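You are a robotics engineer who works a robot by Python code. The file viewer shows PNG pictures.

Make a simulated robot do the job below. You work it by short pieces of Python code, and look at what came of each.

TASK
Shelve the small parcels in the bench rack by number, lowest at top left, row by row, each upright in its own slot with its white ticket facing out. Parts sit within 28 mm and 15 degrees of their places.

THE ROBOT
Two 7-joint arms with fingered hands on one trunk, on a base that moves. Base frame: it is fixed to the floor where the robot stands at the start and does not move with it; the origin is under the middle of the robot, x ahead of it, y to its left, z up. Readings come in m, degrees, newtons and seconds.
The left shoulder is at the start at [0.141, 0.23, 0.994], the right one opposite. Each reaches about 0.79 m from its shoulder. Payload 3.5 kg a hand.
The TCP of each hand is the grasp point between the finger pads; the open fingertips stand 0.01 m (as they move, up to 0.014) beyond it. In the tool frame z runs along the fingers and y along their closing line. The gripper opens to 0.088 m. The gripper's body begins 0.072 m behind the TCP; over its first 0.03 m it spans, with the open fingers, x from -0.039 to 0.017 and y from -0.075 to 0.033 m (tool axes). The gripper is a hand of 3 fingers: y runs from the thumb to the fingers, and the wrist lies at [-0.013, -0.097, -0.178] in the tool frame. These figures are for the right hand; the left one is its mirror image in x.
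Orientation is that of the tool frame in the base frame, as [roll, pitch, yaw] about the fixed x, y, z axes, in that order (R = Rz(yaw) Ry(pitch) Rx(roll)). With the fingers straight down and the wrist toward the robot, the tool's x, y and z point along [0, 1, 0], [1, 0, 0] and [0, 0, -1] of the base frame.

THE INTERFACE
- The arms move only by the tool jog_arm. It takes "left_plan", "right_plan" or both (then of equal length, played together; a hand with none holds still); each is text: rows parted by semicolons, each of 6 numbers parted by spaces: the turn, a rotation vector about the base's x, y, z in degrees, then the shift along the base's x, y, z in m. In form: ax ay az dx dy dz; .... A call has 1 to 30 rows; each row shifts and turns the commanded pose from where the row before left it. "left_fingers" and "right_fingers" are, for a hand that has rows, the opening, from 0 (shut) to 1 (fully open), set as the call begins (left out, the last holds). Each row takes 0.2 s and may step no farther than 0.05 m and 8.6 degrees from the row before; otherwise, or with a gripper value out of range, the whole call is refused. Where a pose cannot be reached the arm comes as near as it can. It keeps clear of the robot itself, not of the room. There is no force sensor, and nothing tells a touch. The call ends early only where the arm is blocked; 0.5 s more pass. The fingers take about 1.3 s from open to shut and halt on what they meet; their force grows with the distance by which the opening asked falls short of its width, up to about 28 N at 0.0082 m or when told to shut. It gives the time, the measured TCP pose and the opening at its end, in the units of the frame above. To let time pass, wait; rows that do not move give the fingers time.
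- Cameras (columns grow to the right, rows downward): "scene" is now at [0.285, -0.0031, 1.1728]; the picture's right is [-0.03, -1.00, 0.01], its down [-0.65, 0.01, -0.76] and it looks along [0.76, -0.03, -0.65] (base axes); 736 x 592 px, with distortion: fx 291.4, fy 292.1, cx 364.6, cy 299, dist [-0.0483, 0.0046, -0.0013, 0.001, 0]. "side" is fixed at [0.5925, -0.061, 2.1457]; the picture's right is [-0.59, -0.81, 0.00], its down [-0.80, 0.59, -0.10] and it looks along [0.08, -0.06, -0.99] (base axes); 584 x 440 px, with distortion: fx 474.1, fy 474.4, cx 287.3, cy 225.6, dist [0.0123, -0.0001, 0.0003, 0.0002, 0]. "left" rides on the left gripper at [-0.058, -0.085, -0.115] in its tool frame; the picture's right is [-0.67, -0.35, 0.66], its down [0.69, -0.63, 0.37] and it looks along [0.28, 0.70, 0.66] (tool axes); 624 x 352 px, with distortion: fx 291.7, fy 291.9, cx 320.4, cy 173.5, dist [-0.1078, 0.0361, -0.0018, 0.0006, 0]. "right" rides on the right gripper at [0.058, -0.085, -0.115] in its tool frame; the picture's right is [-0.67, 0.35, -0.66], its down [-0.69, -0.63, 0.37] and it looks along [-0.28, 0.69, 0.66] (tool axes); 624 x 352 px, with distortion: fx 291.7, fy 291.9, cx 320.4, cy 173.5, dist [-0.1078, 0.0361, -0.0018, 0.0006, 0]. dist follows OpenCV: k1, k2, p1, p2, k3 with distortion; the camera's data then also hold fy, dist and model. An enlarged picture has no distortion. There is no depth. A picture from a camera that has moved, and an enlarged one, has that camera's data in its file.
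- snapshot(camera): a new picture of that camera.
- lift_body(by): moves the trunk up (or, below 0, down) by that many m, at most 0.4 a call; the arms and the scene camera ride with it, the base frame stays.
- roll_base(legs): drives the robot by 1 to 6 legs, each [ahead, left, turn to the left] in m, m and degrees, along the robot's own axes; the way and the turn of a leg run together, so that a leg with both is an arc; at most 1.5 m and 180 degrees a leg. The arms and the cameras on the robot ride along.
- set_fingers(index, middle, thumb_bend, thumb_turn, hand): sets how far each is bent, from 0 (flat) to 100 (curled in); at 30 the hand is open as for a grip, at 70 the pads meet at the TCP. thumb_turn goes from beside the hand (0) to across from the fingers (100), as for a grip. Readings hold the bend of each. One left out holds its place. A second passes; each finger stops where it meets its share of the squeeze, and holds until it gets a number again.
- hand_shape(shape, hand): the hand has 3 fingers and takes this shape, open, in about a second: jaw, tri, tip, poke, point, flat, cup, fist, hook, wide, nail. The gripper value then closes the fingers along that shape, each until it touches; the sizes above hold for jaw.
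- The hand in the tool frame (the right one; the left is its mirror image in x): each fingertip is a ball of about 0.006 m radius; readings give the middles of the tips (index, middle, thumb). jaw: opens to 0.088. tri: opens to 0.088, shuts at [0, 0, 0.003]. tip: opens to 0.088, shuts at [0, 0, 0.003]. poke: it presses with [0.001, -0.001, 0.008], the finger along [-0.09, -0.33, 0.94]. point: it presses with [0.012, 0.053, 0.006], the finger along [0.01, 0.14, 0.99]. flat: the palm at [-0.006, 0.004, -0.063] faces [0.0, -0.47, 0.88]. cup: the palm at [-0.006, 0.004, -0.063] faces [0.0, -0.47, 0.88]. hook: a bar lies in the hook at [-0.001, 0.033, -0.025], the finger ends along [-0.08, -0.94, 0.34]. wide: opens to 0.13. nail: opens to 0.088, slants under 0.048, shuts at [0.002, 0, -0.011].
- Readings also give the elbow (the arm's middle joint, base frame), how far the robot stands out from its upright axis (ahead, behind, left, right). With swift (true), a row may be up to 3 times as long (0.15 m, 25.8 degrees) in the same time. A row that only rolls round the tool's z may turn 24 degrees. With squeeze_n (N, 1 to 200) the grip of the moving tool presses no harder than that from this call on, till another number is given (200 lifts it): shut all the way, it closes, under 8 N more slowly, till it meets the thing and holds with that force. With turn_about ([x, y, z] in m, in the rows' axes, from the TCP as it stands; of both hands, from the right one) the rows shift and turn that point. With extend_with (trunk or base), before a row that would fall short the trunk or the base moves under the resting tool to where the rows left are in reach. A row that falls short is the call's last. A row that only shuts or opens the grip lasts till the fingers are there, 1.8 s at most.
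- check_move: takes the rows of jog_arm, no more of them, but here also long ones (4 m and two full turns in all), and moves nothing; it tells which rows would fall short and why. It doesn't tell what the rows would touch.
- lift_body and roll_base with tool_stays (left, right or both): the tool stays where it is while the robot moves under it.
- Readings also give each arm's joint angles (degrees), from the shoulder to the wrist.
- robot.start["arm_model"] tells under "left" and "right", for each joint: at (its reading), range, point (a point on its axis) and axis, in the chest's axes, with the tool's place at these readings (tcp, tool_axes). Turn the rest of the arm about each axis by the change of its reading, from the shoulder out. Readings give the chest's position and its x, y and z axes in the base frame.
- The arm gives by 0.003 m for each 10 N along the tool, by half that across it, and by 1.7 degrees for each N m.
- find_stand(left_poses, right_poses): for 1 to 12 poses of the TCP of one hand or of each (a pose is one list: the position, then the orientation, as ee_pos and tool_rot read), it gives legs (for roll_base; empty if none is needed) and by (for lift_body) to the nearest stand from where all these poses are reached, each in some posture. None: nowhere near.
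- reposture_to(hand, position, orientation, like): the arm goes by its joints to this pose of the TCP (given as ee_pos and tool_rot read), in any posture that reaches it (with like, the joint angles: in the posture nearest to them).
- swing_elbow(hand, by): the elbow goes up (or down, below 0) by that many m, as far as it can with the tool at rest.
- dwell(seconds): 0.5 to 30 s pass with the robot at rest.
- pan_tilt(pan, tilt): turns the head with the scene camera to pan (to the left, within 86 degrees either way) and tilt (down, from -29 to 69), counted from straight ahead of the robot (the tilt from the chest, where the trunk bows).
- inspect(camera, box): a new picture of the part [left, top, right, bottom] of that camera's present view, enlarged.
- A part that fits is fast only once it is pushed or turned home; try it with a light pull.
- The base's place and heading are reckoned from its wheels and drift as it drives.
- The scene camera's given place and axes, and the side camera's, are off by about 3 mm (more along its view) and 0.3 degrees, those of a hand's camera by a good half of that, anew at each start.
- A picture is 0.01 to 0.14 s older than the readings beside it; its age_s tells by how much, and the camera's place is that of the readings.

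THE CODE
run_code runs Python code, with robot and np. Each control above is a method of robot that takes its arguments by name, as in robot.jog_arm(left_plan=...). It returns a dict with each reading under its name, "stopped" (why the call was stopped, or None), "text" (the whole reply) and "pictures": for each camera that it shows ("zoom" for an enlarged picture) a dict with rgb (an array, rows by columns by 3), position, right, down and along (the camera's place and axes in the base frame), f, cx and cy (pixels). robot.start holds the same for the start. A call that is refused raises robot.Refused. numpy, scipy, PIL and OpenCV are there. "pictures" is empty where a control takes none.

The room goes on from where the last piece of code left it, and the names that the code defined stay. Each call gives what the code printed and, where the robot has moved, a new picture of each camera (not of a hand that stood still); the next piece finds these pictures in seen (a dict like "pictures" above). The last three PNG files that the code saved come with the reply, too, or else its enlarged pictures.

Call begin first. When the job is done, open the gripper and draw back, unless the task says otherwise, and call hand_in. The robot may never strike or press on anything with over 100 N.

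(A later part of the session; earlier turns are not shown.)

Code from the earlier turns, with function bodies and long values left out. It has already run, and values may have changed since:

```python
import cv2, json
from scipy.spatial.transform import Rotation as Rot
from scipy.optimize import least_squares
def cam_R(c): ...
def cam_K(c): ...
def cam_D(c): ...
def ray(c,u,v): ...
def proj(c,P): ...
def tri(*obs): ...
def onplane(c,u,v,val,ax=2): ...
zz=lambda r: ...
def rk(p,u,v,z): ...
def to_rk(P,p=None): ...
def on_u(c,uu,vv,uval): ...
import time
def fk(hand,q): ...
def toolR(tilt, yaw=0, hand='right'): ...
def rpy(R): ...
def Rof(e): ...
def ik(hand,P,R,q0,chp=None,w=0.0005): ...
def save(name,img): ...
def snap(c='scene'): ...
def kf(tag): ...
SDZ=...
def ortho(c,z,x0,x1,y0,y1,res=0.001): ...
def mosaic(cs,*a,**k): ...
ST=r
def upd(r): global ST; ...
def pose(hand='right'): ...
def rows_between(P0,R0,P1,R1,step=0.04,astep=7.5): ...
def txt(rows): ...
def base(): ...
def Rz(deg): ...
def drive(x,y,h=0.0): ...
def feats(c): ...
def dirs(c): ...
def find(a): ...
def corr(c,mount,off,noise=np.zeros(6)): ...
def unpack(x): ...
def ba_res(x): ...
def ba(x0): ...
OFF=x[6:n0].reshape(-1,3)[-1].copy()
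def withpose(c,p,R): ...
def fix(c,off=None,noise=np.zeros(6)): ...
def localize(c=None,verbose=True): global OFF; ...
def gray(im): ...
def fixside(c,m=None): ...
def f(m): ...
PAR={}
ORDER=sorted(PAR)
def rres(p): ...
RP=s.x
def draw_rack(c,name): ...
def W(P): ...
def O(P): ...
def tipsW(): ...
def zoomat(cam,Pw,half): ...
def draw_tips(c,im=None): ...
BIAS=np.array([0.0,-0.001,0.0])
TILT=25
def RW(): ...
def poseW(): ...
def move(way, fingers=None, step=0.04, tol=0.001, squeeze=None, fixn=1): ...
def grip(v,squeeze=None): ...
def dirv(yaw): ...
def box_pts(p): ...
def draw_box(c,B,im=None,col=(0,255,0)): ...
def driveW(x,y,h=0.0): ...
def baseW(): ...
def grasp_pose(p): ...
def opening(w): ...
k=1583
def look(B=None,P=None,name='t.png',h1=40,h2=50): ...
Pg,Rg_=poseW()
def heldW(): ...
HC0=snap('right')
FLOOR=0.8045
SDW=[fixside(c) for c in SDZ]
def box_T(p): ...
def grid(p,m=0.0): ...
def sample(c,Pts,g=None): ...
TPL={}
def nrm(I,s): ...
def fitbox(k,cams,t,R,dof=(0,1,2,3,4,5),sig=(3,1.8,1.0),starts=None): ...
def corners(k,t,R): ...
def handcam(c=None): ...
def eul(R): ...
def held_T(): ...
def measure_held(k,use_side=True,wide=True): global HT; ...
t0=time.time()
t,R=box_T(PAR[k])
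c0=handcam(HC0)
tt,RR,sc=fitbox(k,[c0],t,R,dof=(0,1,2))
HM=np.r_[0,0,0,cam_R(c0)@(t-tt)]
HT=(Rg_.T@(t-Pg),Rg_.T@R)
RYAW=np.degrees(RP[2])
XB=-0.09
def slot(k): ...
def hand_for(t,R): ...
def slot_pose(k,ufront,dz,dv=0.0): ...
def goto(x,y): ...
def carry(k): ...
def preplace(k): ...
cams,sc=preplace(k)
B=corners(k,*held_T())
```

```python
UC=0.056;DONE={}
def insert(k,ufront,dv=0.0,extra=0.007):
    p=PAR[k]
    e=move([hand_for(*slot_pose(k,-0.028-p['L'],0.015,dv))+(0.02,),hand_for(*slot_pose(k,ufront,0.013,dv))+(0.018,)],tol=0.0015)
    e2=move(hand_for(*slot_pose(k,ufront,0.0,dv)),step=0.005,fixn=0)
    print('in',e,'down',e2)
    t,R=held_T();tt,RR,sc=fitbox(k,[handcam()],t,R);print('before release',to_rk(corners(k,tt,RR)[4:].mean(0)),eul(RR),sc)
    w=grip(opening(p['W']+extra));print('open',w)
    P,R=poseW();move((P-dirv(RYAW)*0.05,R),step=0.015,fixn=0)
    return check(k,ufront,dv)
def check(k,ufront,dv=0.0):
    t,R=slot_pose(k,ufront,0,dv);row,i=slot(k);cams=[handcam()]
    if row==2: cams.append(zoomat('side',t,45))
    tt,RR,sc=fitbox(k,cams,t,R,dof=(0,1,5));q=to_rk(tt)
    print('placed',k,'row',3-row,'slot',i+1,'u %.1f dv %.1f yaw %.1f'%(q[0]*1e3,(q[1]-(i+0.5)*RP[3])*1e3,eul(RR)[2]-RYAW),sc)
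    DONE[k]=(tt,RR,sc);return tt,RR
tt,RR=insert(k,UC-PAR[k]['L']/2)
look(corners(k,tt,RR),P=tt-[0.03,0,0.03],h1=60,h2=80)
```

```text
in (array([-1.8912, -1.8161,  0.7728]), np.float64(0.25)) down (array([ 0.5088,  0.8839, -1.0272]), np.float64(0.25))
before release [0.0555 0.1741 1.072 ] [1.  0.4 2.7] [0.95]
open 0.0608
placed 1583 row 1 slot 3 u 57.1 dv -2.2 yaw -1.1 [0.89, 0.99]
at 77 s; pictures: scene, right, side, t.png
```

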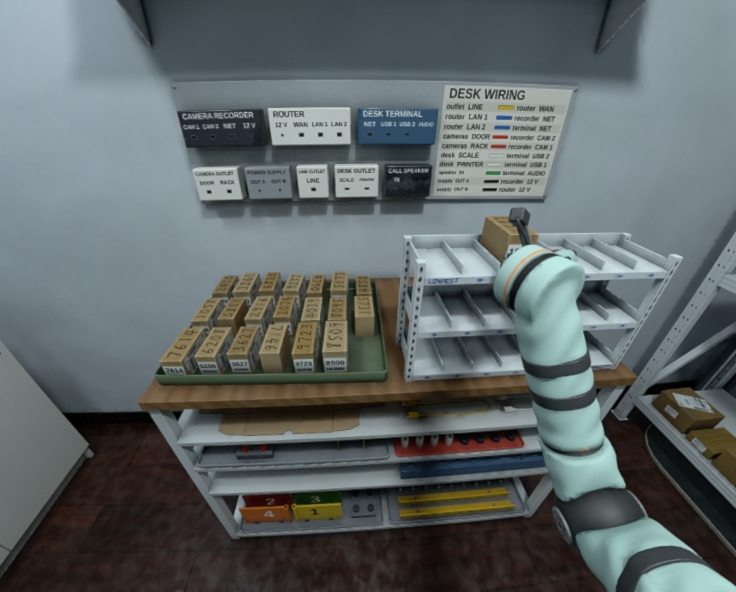

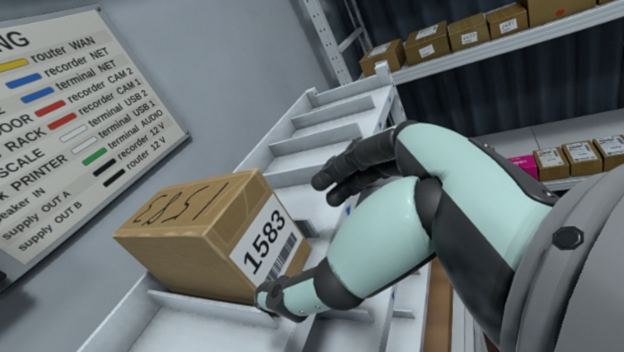

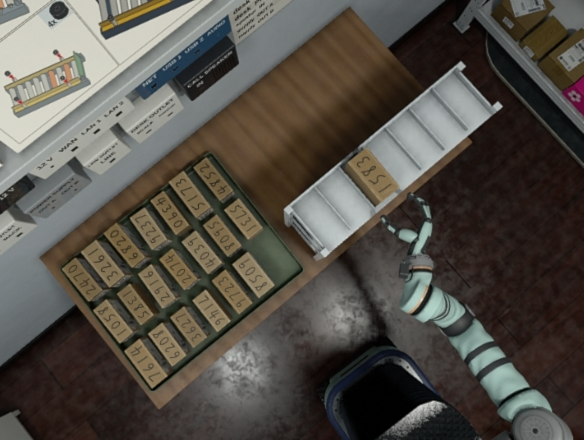

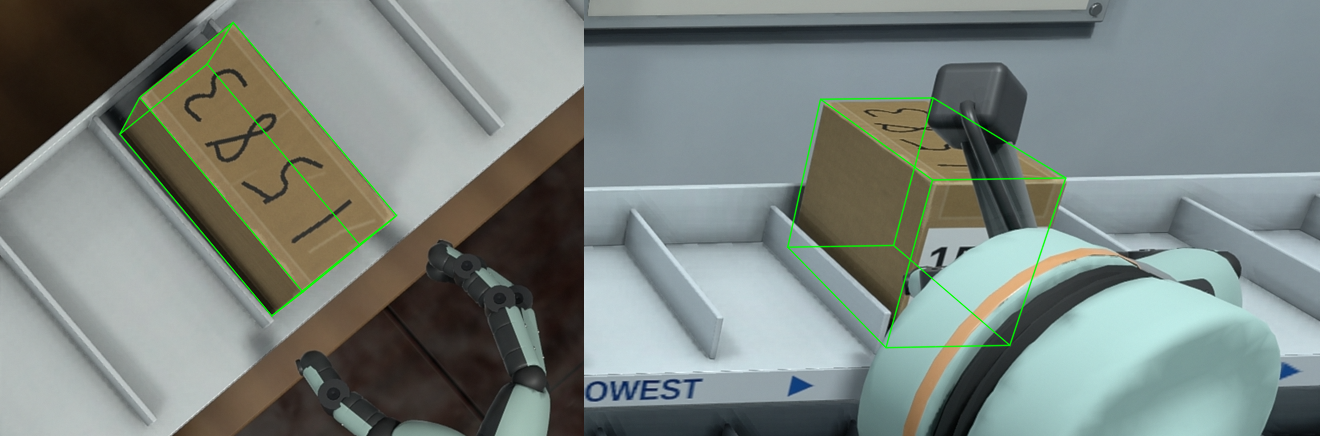

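```python
def retreat(z=None):
    P,R=poseW();b=baseW();P1=P.copy();P1[0]=min(P[0],b[0]+0.58);w=[(P1,R,0.035)]
    w.append((np.array([b[0]+0.58,b[1]-0.28,0.95 if z is None else z]),toolR(TILT,2),0.04));move(w,fixn=0)
def remeasure(k):
    p=PAR[k];t,R=box_T(p);c=zoomat('side',t,45)
    tt,RR,sc=fitbox(k,[c],t,R,dof=(0,1,5));print('tray',k,((tt-t)*1e3).round(1),round(eul(RR)[2]-p['yaw'],1),sc)
    assert sc[0]>0.85
    p['c']=tt[:2];p['yaw']=float(Rot.from_matrix(RR).as_euler('xyz',degrees=True)[2])
retreat();k=8509;remeasure(k);Gp,Rg=grasp_pose(PAR[k])
goto(XB,Gp[1]+0.28)
CAL=[]
def calshot(ks): CAL.append((snap('right'),OFF.copy(),ks))
move((np.array([0.58,0.2,0.97]),toolR(35,0)));calshot([7146,9723,2074,4039,8095,5731,4390,5173])
im1=CAL[-1][0]['rgb']
move((Gp-Rg[:,2]*0.11+[0,0,0.02],Rg),fingers=opening(PAR[k]['W']+0.006));calshot([8509,9723])
print(move((Gp-Rg[:,2]*0.04,Rg),step=0.025));calshot([8509])
def calcam(c,off,m):
    p,R=corr(c,m,off);return withpose(c,p+BIAS,R)
for c,_,_ in CAL: c['g']=cv2.GaussianBlur(gray(c['rgb']),(0,0),0.8)
def calres(q,s):
    m=np.r_[np.radians(q[:3])*0.2,q[3:]*1e-3];o=[]
    for c,off,ks in CAL:
        cc=calcam(c,off,m)
        for kk in ks:
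            t,R=box_T(PAR[kk]);o.append((nrm(sample(cc,grid(PAR[kk])@R.T+t),s)-nrm(TPL[kk],s)).ravel())
    return np.concatenate(o+[q*0.01])
q=np.r_[0,0,0,HM[3:]*1e3]
for s_ in (3,1.8):
    q=least_squares(calres,q,jac=lambda q,s:np.stack([(calres(q+e*0.2,s)-calres(q-e*0.2,s))/0.4 for e in np.eye(6)],1),args=(s_,),max_nfev=12).x
HM=np.r_[np.radians(q[:3])*0.2,q[3:]*1e-3];print(np.degrees(HM[:3]),HM[3:])
ims=[]
for c,off,ks in CAL:
    cc=calcam(c,off,HM);im=c['rgb'].copy()
    for kk in ks:
        t,R=box_T(PAR[kk]);tt,RR,sc=fitbox(kk,[cc],t,R,dof=(0,1,5),sig=(2,1.2));print(kk,((tt-t)*1e3).round(1),sc);draw_box(cc,box_pts(PAR[kk]),im)
    ims.append(im)
save('t.png',np.hstack([ims[0],ims[2]]))
```

```text
tray 8509 [-0.1 -0.1  0. ] 0.0 [1.0]
loc: inl 336/421 off 4.1 -2.3 mm -0.57 deg [-0.01 -0.03 -0.62]
(array([-0.3825,  0.1497,  0.7953]), np.float64(0.34))
[0.4165 0.422  0.0066] [ 0.0016 -0.0016 -0.0009]
7146 [-0.5  0.6  0. ] [0.64]
9723 [ 0.3 -0.1  0. ] [0.29]
2074 [-0.2  0.1  0. ] [0.92]
4039 [-0.3  0.1  0. ] [0.88]
8095 [-0.1 -0.1  0. ] [0.84]
5731 [ 0.2 -0.4  0. ] [0.75]
4390 [ 0.3 -0.1  0. ] [0.77]
5173 [ 0.5 -0.3  0. ] [0.72]
8509 [-0.  -0.2  0. ] [0.96]
9723 [-0.3 -0.1  0. ] [0.78]
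8509 [ 0.4 -0.4  0. ] [0.96]
at 89 s; pictures: scene, right, left, side, t.png
```

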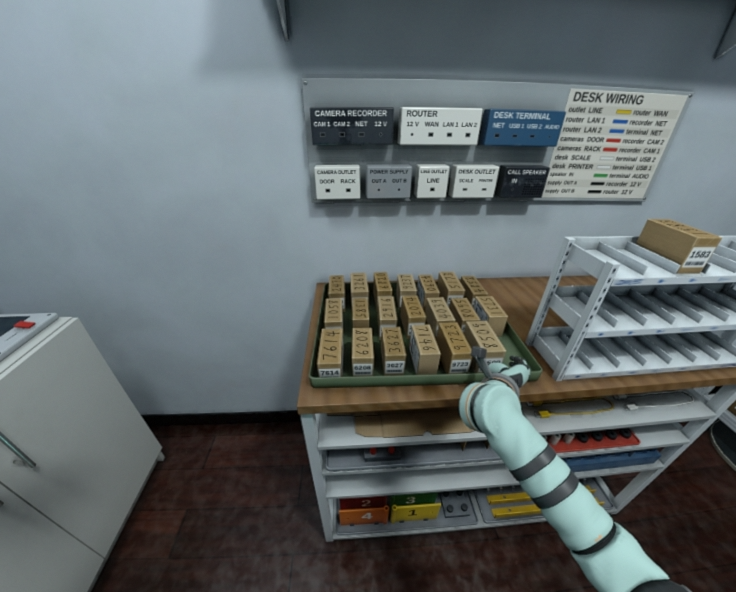

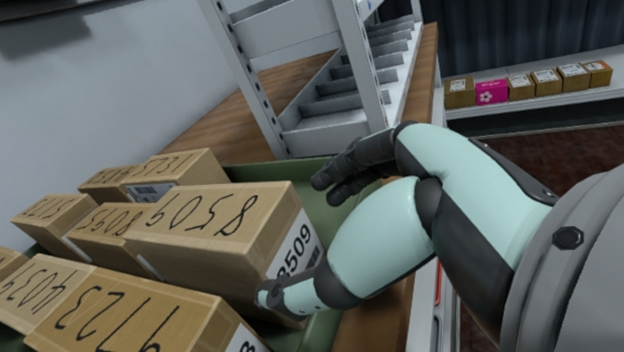

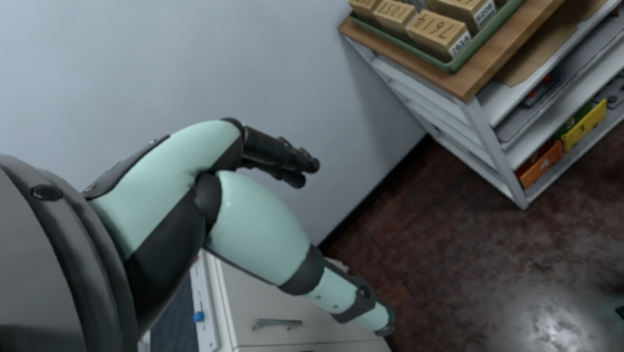

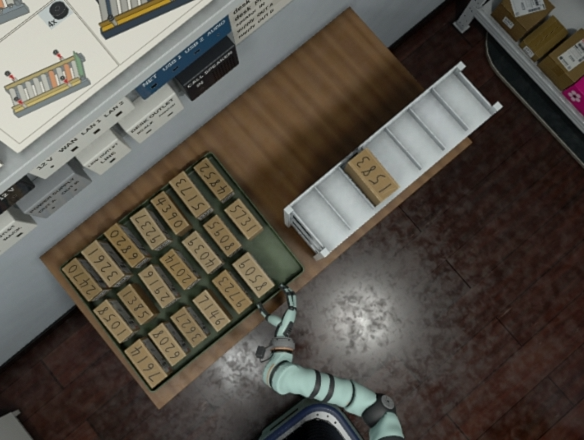

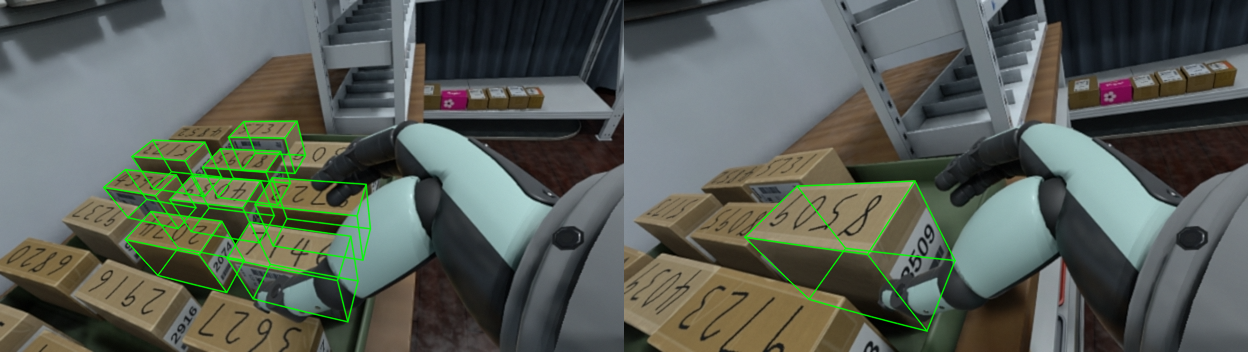

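```python
G=0.025
def approach(k,xb=None,extra=0.006):
    remeasure(k);Gp,Rg=grasp_pose(PAR[k])
    goto(max(XB,Gp[0]-0.70) if xb is None else xb,min(0.5,Gp[1]+0.26))
    P,R=poseW();A=Gp-Rg[:,2]*0.10+[0,0,0.02]
    move([(np.array([min(P[0],A[0]),A[1],max(P[2],A[2])]),Rg),(A,Rg)],fingers=opening(PAR[k]['W']+extra),fixn=0)
    print('pre',move((Gp-Rg[:,2]*0.045,Rg),step=0.02))
def grab(k):
    global HT
    Gp,Rg=grasp_pose(PAR[k]);t,R=box_T(PAR[k])
    tt,RR,sc=fitbox(k,[handcam()],t,R,dof=(0,1,5));print('hand cam sees',((tt-t)*1e3).round(1),sc)
    assert sc[0]>0.8 and np.linalg.norm(tt-t)<0.004
    e=move((Gp+(tt-t)*0.7,Rg),step=0.015,fixn=0)
    w=grip(0,squeeze=28);print('at',e,'width',w,'W',round(PAR[k]['W'],4))
    assert abs(w-PAR[k]['W']+0.008)<0.008
    P,Rh=poseW();HT=(Rh.T@(t-P),Rh.T@R)
    move((P+[0,0,0.055],Rh),step=0.014,fixn=0)
    cams,sc=measure_held(k);assert sc>0.7
    assert abs(eul(held_T()[1])[1])<12
grab(k);carry(k);cams,sc=preplace(k)
print(ST['right_joint angles'],ST['right_elbow'],ST['right_width'],ST['chest position'])
B=corners(k,*held_T());look(B,P=B[:2].mean(0),h1=60,h2=80)
```

```text
hand cam sees [ 0.4 -0.4  0. ] [0.95]
at (array([1.3998, 0.6894, 0.7   ]), np.float64(0.36)) width 0.0428 W 0.0535
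held 8509 d [ 2.1 -0.  -2.9] rpy [-1.3  4.6  2.5] [0.95, 0.99]
loc: inl 330/442 off 3.7 6.5 mm -0.61 deg [-0.01  0.03  0.5 ]
(array([ 0.2088, -0.2892,  0.3571]), np.float64(0.24))
held 8509 d [ 1.9 -0.2 -1.9] rpy [1.6 1.3 3.8] [0.93, 0.99]
[26.8, 31.3, -21.1, 117.9, 116.2, 103.9, -71.0] [0.0994, -0.5793, 0.8409] 0.0409 [-0.056, -0.2062, 1.0932]
at 99 s; pictures: scene, right, left, side, t.png
```

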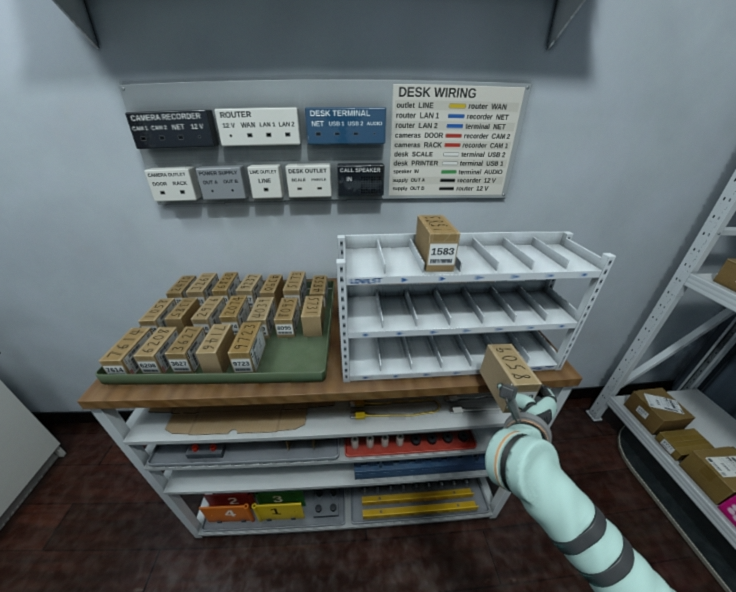

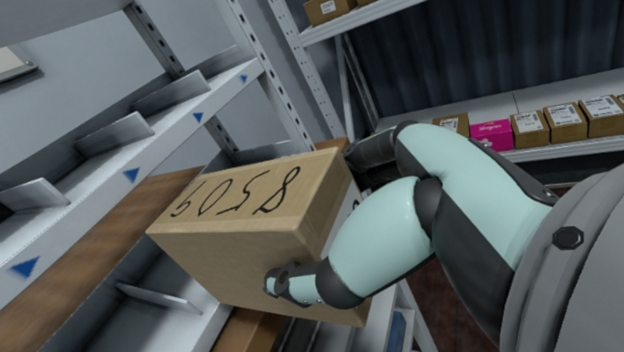

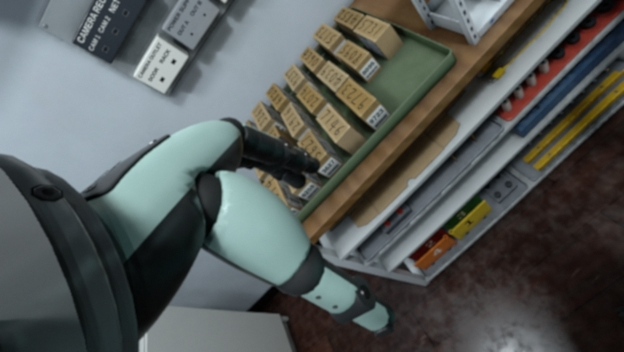

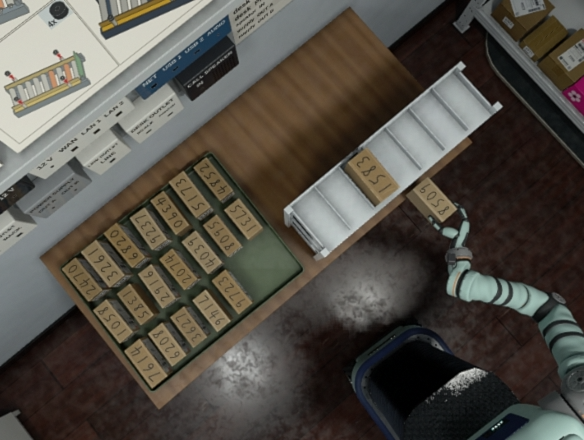

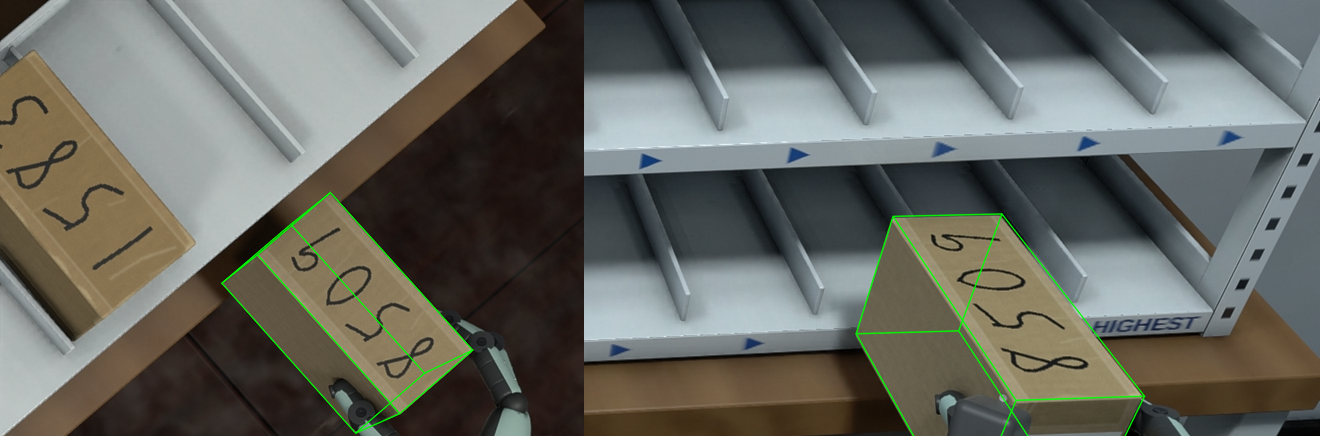

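```python
tt,RR=insert(k,UC-PAR[k]['L']/2)
print(ST['right_joint angles'],ST['right_elbow'])
look(corners(k,tt,RR),P=tt-[0.05,0,0.03],h1=60,h2=70)
```

```text
in (array([-0.5556,  0.0378,  0.3838]), np.float64(0.15)) down (array([ 1.3444, -0.3622, -0.6162]), np.float64(0.15))
before release [0.0347 0.3162 0.8282] [-6.2  1.8 -1.7] [0.23]
open 0.0613
placed 8509 row 3 slot 5 u 49.6 dv -1.0 yaw -3.3 [0.25]
[39.0, 27.5, -22.6, 94.2, 120.7, 89.8, -59.8] [0.1592, -0.5481, 0.8557]
at 105 s; pictures: scene, right, side, t.png
```

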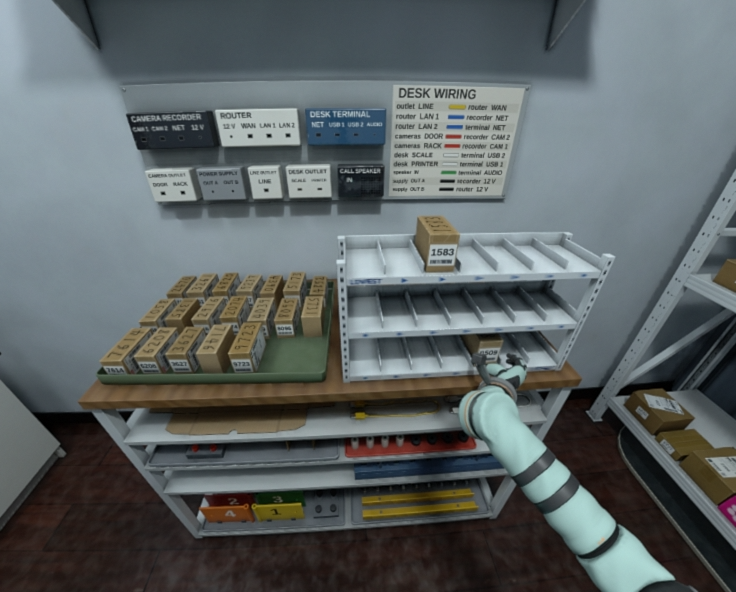

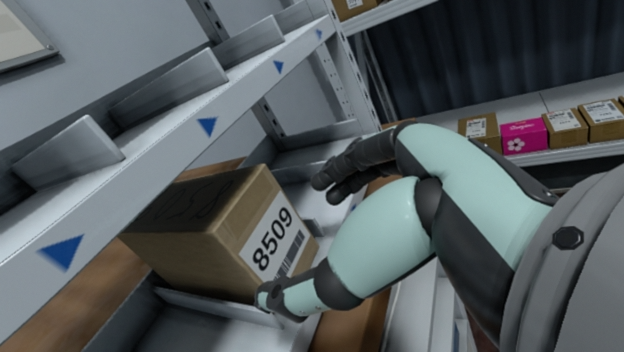

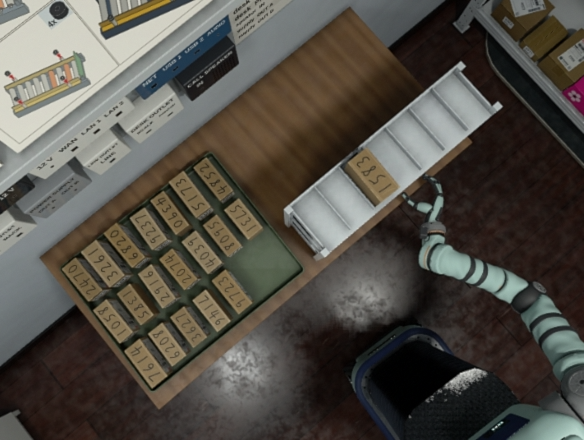

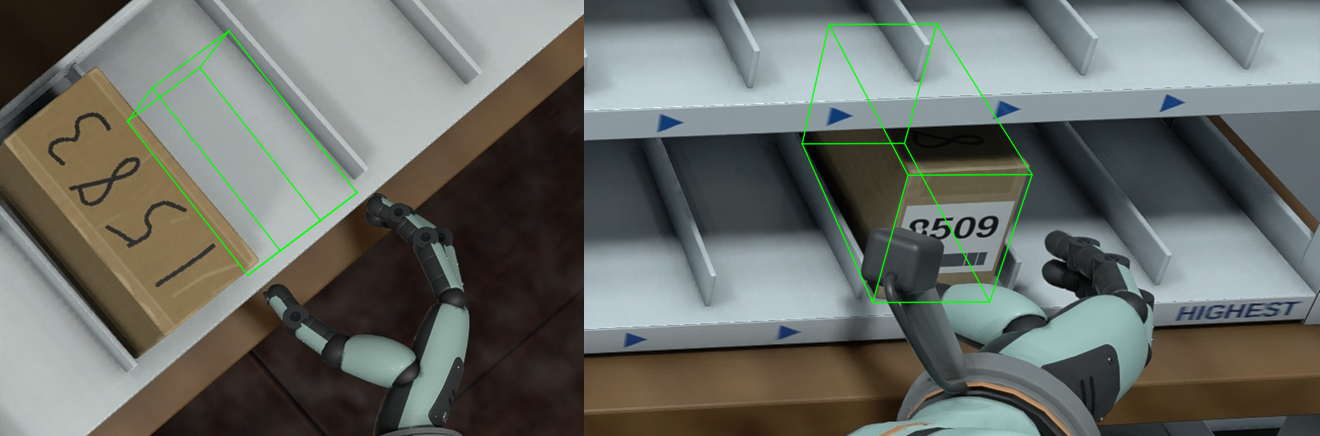

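```python
def view(k,ufront=None,dv=0.0):
    B=corners(k,*slot_pose(k,UC-PAR[k]['L']/2 if ufront is None else ufront,0,dv));c=zoomat('scene',B[[2,3,6,7]].mean(0),75);h=handcam()
    save('t.png',np.hstack([draw_box(h,B),draw_box(c,B)[118:470]]))
def insert(k,ufront,dv=0.0,extra=0.007):
    p=PAR[k]
    e=move([hand_for(*slot_pose(k,-0.028-p['L'],0.015,dv))+(0.02,),hand_for(*slot_pose(k,ufront,0.012,dv))+(0.018,)],tol=0.0015)
    e2=move(hand_for(*slot_pose(k,ufront,0.0,dv)),step=0.005,fixn=0)
    w=grip(opening(p['W']+extra));print('in',e[0].round(1),'down',e2[0].round(1),'open',w)
    P,R=poseW();move((P-dirv(RYAW)*(0.05),R),step=0.015,fixn=0)
def push(k,ufront0,dv=0.0):
    row,i=slot(k);p=PAR[k];grip(0.17)
    tp=np.array(ST['right_fingertips']);R=toolR(20,RYAW);a=tp@R.T;d=a[0]-a[2]
    dy=np.degrees(np.arctan2(d@dirv(RYAW),-(d@dirv(RYAW+90))));dy=float(np.clip(-dy,-8,8));R=toolR(20,RYAW+dy);a=tp@R.T;mid=(a[0]+a[2])/2
    def at(u): return rk(RP,u-0.006,(i+0.5)*RP[3]+dv,RP[5+row]+0.036)-mid,R
    move(at(ufront0-0.012),step=0.02,fixn=0)
    e=move(at(UC-p['L']/2),step=0.007,fixn=0);print('push',round(dy,1),e[0].round(1))
    move(at(-0.05),step=0.02,fixn=0)
retreat();k=9723;approach(k);grab(k);carry(k);cams,sc=preplace(k)
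insert(k,-0.043,dv=-0.004);view(k,-0.043,-0.004)
```

```text
tray 9723 [-0.1  0.1  0. ] -0.2 [1.0]
loc: inl 323/414 off 3.2 -0.9 mm -0.69 deg [-0.04 -0.01 -0.21]
pre (array([-0.5355,  0.5885,  0.2822]), np.float64(0.12))
hand cam sees [-0.1  1.   0. ] [0.95]
at (array([ 0.2275, -1.2107,  0.7   ]), np.float64(0.12)) width 0.036 W 0.0463
held 9723 d [ 3.2 -3.5 -3.6] rpy [1.1 5.1 2.6] [0.94, 0.99]
loc: inl 302/414 off 0.9 3.0 mm -0.75 deg [ 0.   -0.01  0.05]
(array([-0.0621, -0.0297,  0.2967]), np.float64(0.31))
held 9723 d [ 1.1  1.7 -2.1] rpy [-2.   1.4  4.7] [0.94, 1.0]
in [ 0.1 -1.1 -0.1] down [-0.4  0.4  0.4] open 0.0566
at 128 s; pictures: scene, right, left, side, t.png
```

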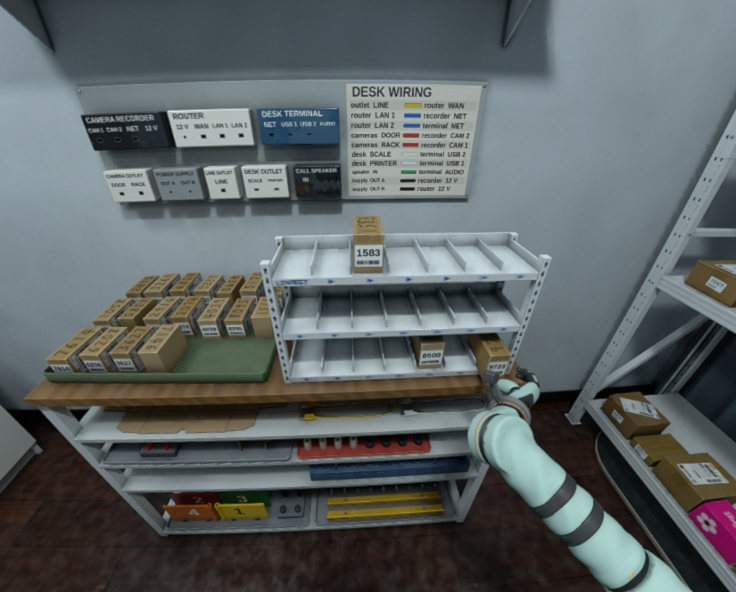

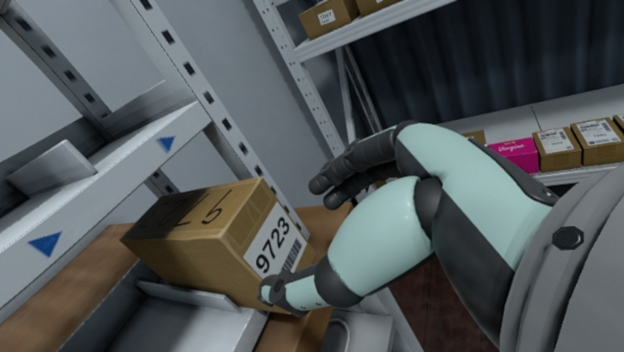

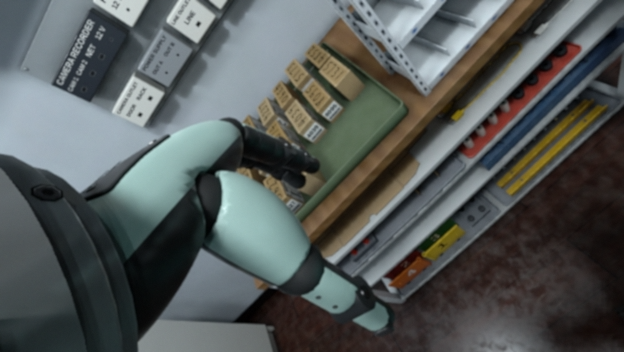

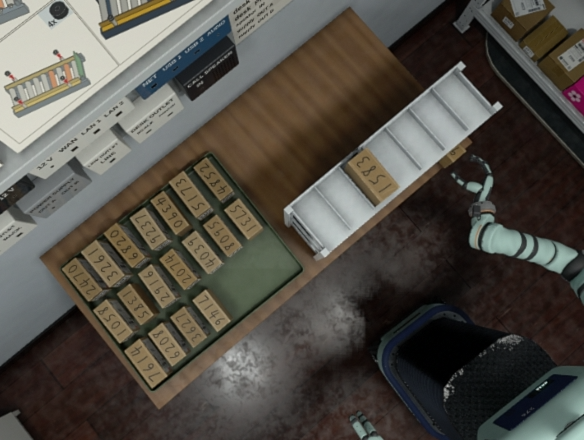

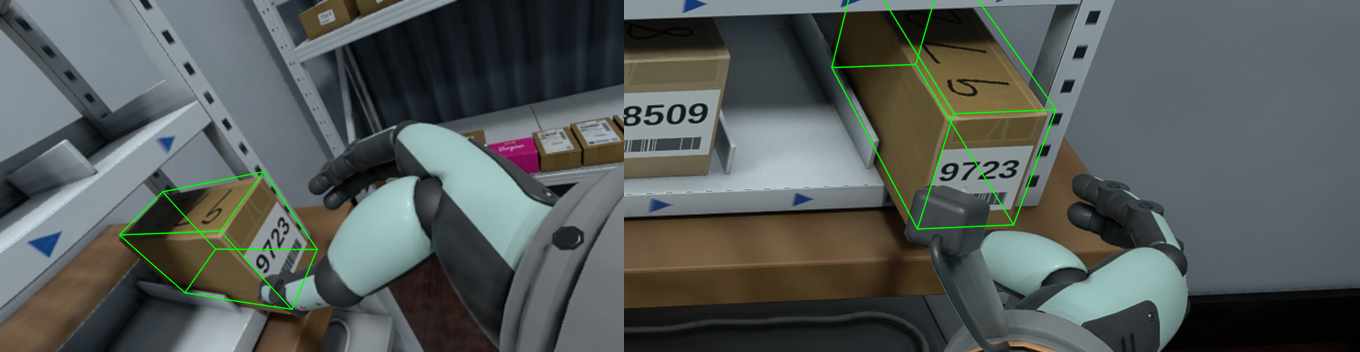

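```python
push(k,-0.045,dv=-0.004);view(k,None,-0.004)
```

```text
push -8.0 [-0.2  0.9 -2.2]
at 134 s; pictures: scene, right, side, t.png
```

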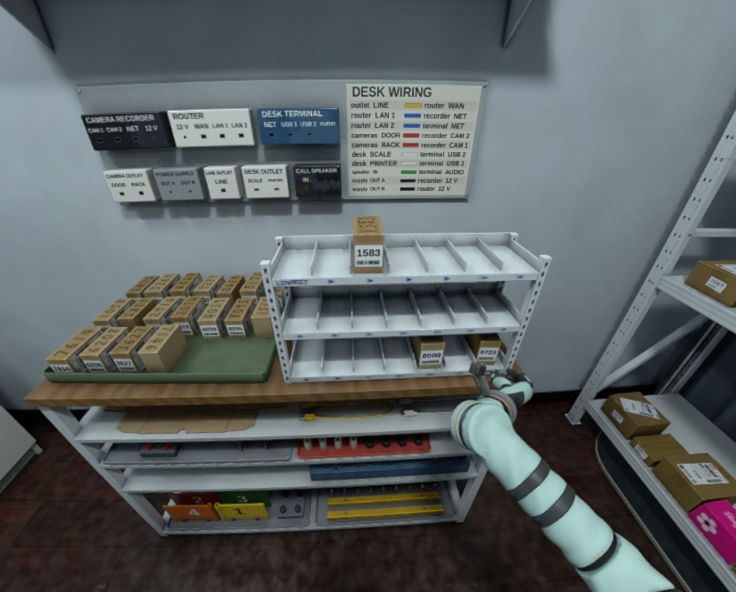

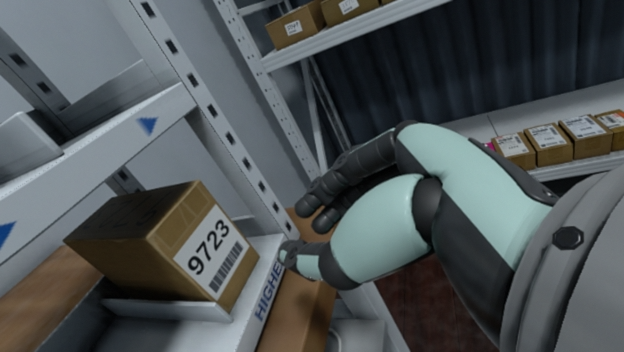

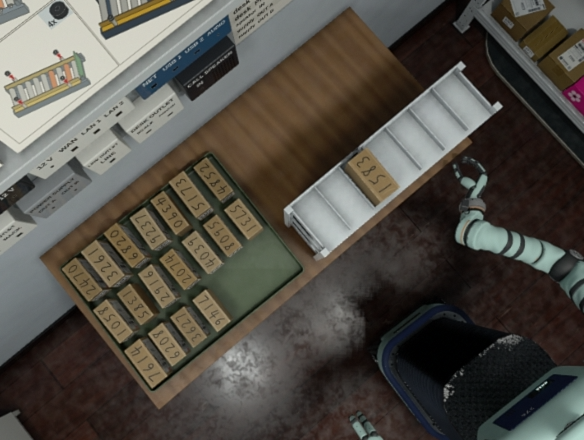

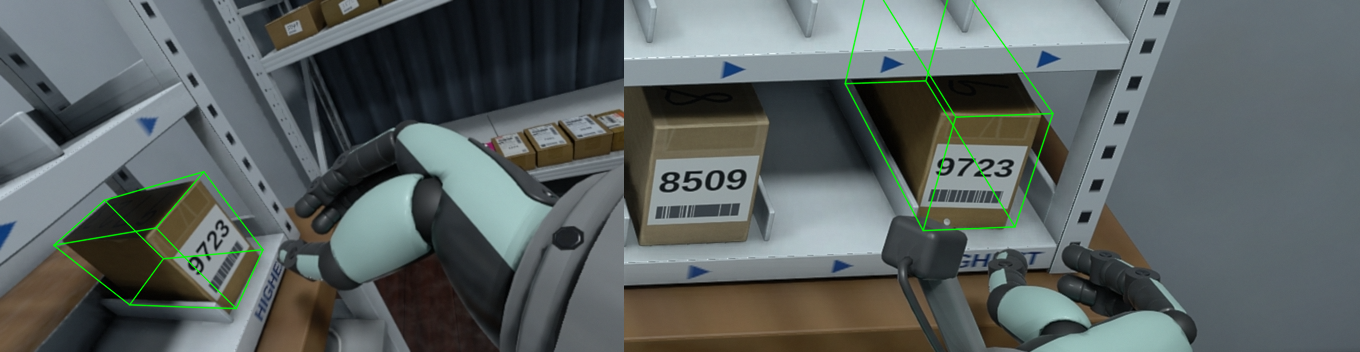

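```python
localize()
B=corners(k,*slot_pose(k,UC-PAR[k]['L']/2,0,-0.004));c=zoomat('scene',B[[2,3,6,7]].mean(0),45)
cz=c;save('t.png',c['rgb']);print(proj(c,B[[3,2,6,7]]))
h=zoomat('right',B.mean(0),130);save('u.png',h['rgb'])
```

```text
loc: inl 315/440 off 1.1 3.4 mm -0.76 deg [-0.01 -0.01  0.14]
[[316.6661 200.8195]
 [479.4563 194.8955]
 [415.8284 384.5424]
 [262.1162 390.7353]]
at 134 s; pictures: t.png, u.png
```

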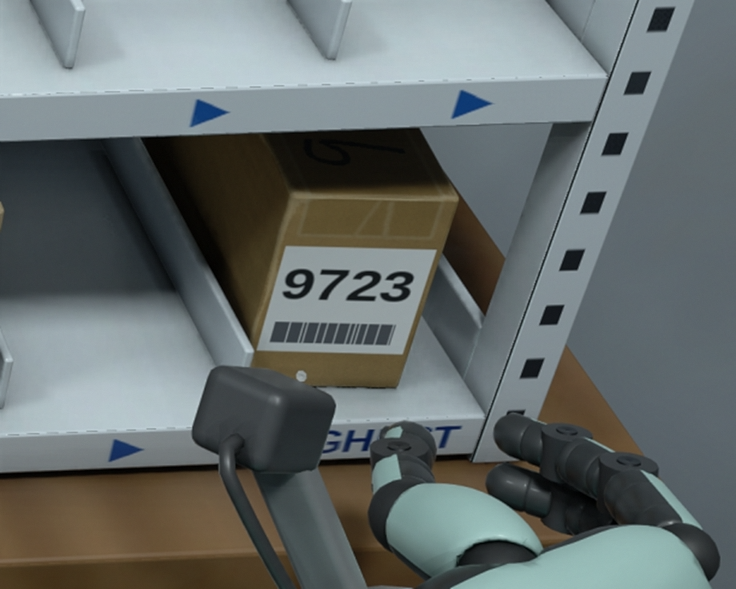

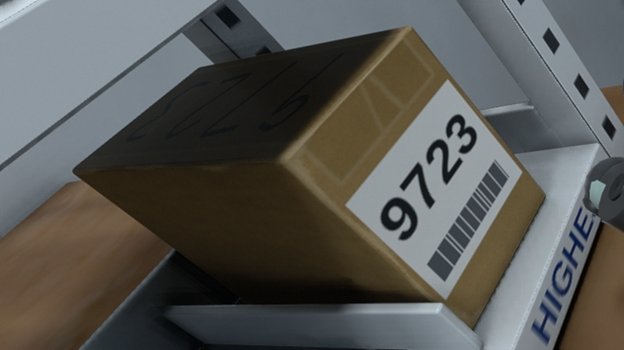

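```python
def fitcorners(k,obs,t,R):
    def f(q):
        B=corners(k,t+q[:3]*1e-3,R@Rot.from_rotvec(np.radians(q[3:])).as_matrix())
        return np.concatenate([proj(c,B[i])[0]-uv for c,i,uv in obs])
    s=least_squares(f,np.zeros(6));print('shift mm / rot deg',s.x.round(1),'res',np.abs(s.fun).max().round(1))
fitcorners(k,[(cz,3,(290,195)),(cz,2,(459,196)),(cz,6,(398,387)),(h,3,(281,160)),(h,2,(411,26)),(h,0,(73,171)),(h,1,(200,66)),(h,6,(546,196)),(h,7,(473,328))],*slot_pose(k,UC-PAR[k]['L']/2,0,0))
```

```text
shift mm / rot deg [ 5.4  6.4 -3.2 -0.1  0.3 -4.5] res 12.0
at 134 s; pictures: none, as the robot has not moved
```

```python
print(ST['right_fingertips'])
retreat(z=1.0);k=7146;remeasure(k);p=PAR[k]
goto(0.08,0.33)
def chk(way):
    P,R=pose();rows=[]
    for Pw,Rw in way:
        P1=O(np.array(Pw)-BIAS);R1=RW().T@Rw;rows+=rows_between(P,R,P1,R1,step=0.5,astep=45);P,R=P1,R1
    return robot.check_move(right_plan=txt(rows))['text']
Tg=np.r_[p['c'],p['top']-0.02];up=np.array([0,0,0.1]);Td=Tg+[0.01,-0.05,0]
print(chk([(Tg+up,toolR(90,p['yaw'])),(Tg,toolR(90,p['yaw'])),(Tg+up,toolR(90,p['yaw'])),(Tg+up,toolR(90,p['yaw']+90)),(Td+up,toolR(90,p['yaw']+180)),(Td,toolR(90,p['yaw']+180))]))
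print(ST['right_joint angles'],ST['right_elbow'])
```

```text
[[0.0047, 0.0135, 0.003], [-0.0084, 0.0132, 0.0025], [0.0004, -0.0137, 0.0021]]
tray 7146 [-0.2 -0.   0. ] -0.0 [1.0]
loc: inl 260/342 off 5.2 2.2 mm -0.99 deg [-0.02  0.04 -0.91]
right hand would fall short: row 2, 3, 4, 5, 6, 7, 8, 9, 10 (row 2: the arm would meet the robot's body; short by 0.05 m and 26.0 degrees; another posture of the arm reaches the last pose; with extend_with the robot looks for a place from which the rows are in reach)
right fingertips at the last pose, as now bent (base frame): [[0.632, 0.126, 0.856], [0.646, 0.127, 0.856], [0.639, 0.1, 0.857]]
[43.5, 30.5, -14.1, 123.3, 107.2, 133.8, -107.5] [0.3482, -0.0234, 0.8762]
at 141 s; pictures: scene, right, left, side, 230_zoom.png
```

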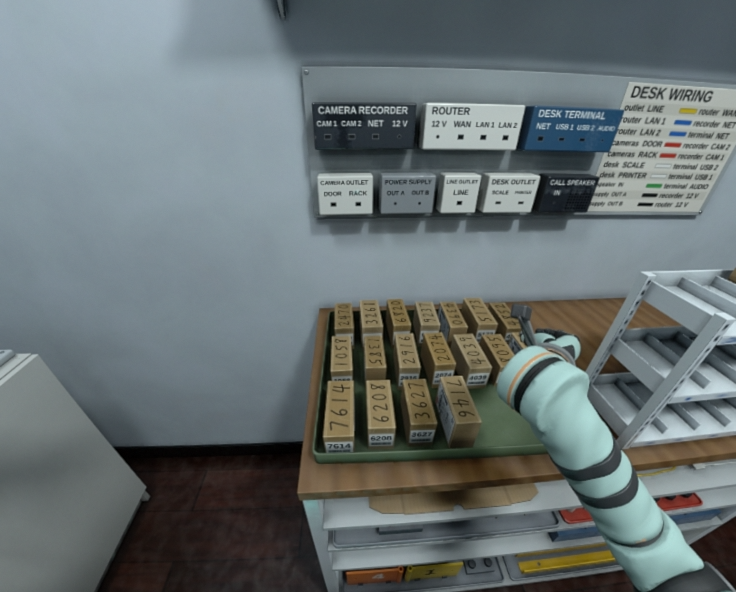

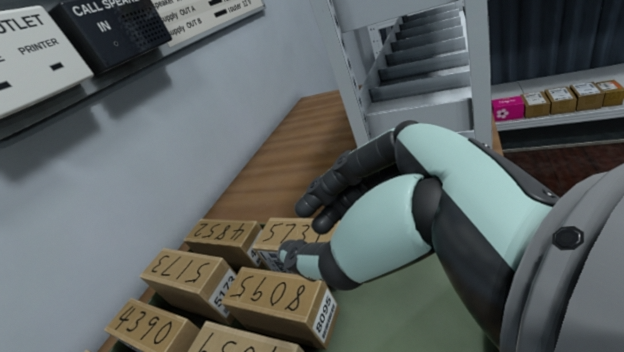

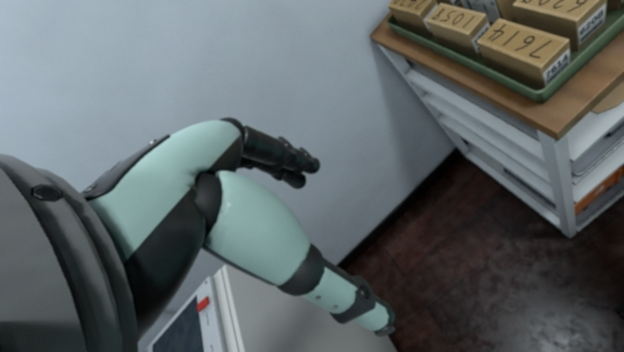

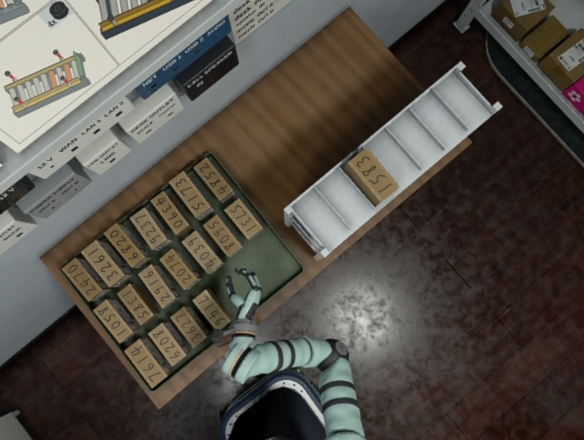

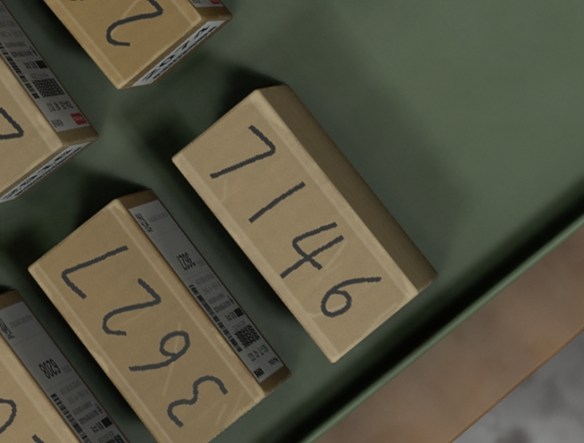

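```python
upd(robot.swing_elbow(hand='right',by=0.25))
print(ST['right_joint angles'],ST['right_elbow'])
up=np.array([0,0,0.09])
print(chk([(Tg+up,toolR(90,p['yaw'])),(Tg,toolR(90,p['yaw'])),(Tg+up,toolR(90,p['yaw'])),(Tg+up,toolR(90,p['yaw']+90)),(Td+up,toolR(90,p['yaw']+180)),(Td,toolR(90,p['yaw']+180))]))
CH_P=np.array(ST['chest position']);CH_R=np.array(ST['chest axes']).T
q=np.array(ST['right_joint angles'])
for Pw,Rw in [(Tg+up,toolR(45,2)),(Tg+up,toolR(70,2)),(Tg+up,toolR(90,2)),(Tg,toolR(90,2))]+[(Tg+up,toolR(90,a)) for a in (30,60,90,120,150,182)]+[(Td,toolR(90,182))]:
    q,e,el=ik('right',O(Pw),Rw,q);print(q.round(0),round(e,4),el)
```

```text
[87.6, 71.7, -78.2, 125.2, 153.5, 133.3, -46.5] [0.3846, -0.1198, 1.1219]
right hand would fall short: row 2, 3, 4, 5, 6, 7, 8, 9, 10 (row 2: joint 5, 6 at its end (1 is at the shoulder); short by 0.046 m and 23.0 degrees; another posture of the arm reaches the last pose; with extend_with the robot looks for a place from which the rows are in reach)
right fingertips at the last pose, as now bent (base frame): [[0.633, 0.128, 0.857], [0.647, 0.128, 0.857], [0.639, 0.1, 0.858]]
[ 98.  51. -85. 117. 164. 153. -58.] 0.0 [ 0.4481 -0.0231  1.1291]
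[ 92.  49. -70. 104. 164. 164. -93.] 0.0137 [ 0.4499 -0.0218  1.1039]
[  89.   45.  -64.   91.  164.  164. -114.] 0.0524 [ 0.454  -0.01    1.0838]
[  84.   39.  -68.   85.  164.  164. -109.] 0.0144 [0.4553 0.0091 1.0439]
[  90.   48.  -64.  100.  164.  164. -133.] 0.0032 [ 0.4496 -0.0225  1.0963]
[  75.   49.  -45.  110.  164.  148. -152.] 0.0 [ 0.4286 -0.0512  1.0379]
[  61.   43.  -28.  117.  164.  133. -172.] 0.0248 [ 0.4021 -0.053   0.9692]
[  56.   45.  -34.  126.  164.  117. -172.] 0.098 [ 0.3832 -0.0667  0.9524]
[  55.   53.  -46.  134.  164.   98. -172.] 0.166 [ 0.3674 -0.0978  0.9684]
[ 110.   66. -101.   84.  164.  -68.  -51.] 0.0 [ 0.403  -0.0793  1.189 ]
[  97.   66. -100.   78.  163.  -66.  -64.] 0.0 [ 0.4071 -0.0906  1.1383]
at 143 s; pictures: scene, side
```

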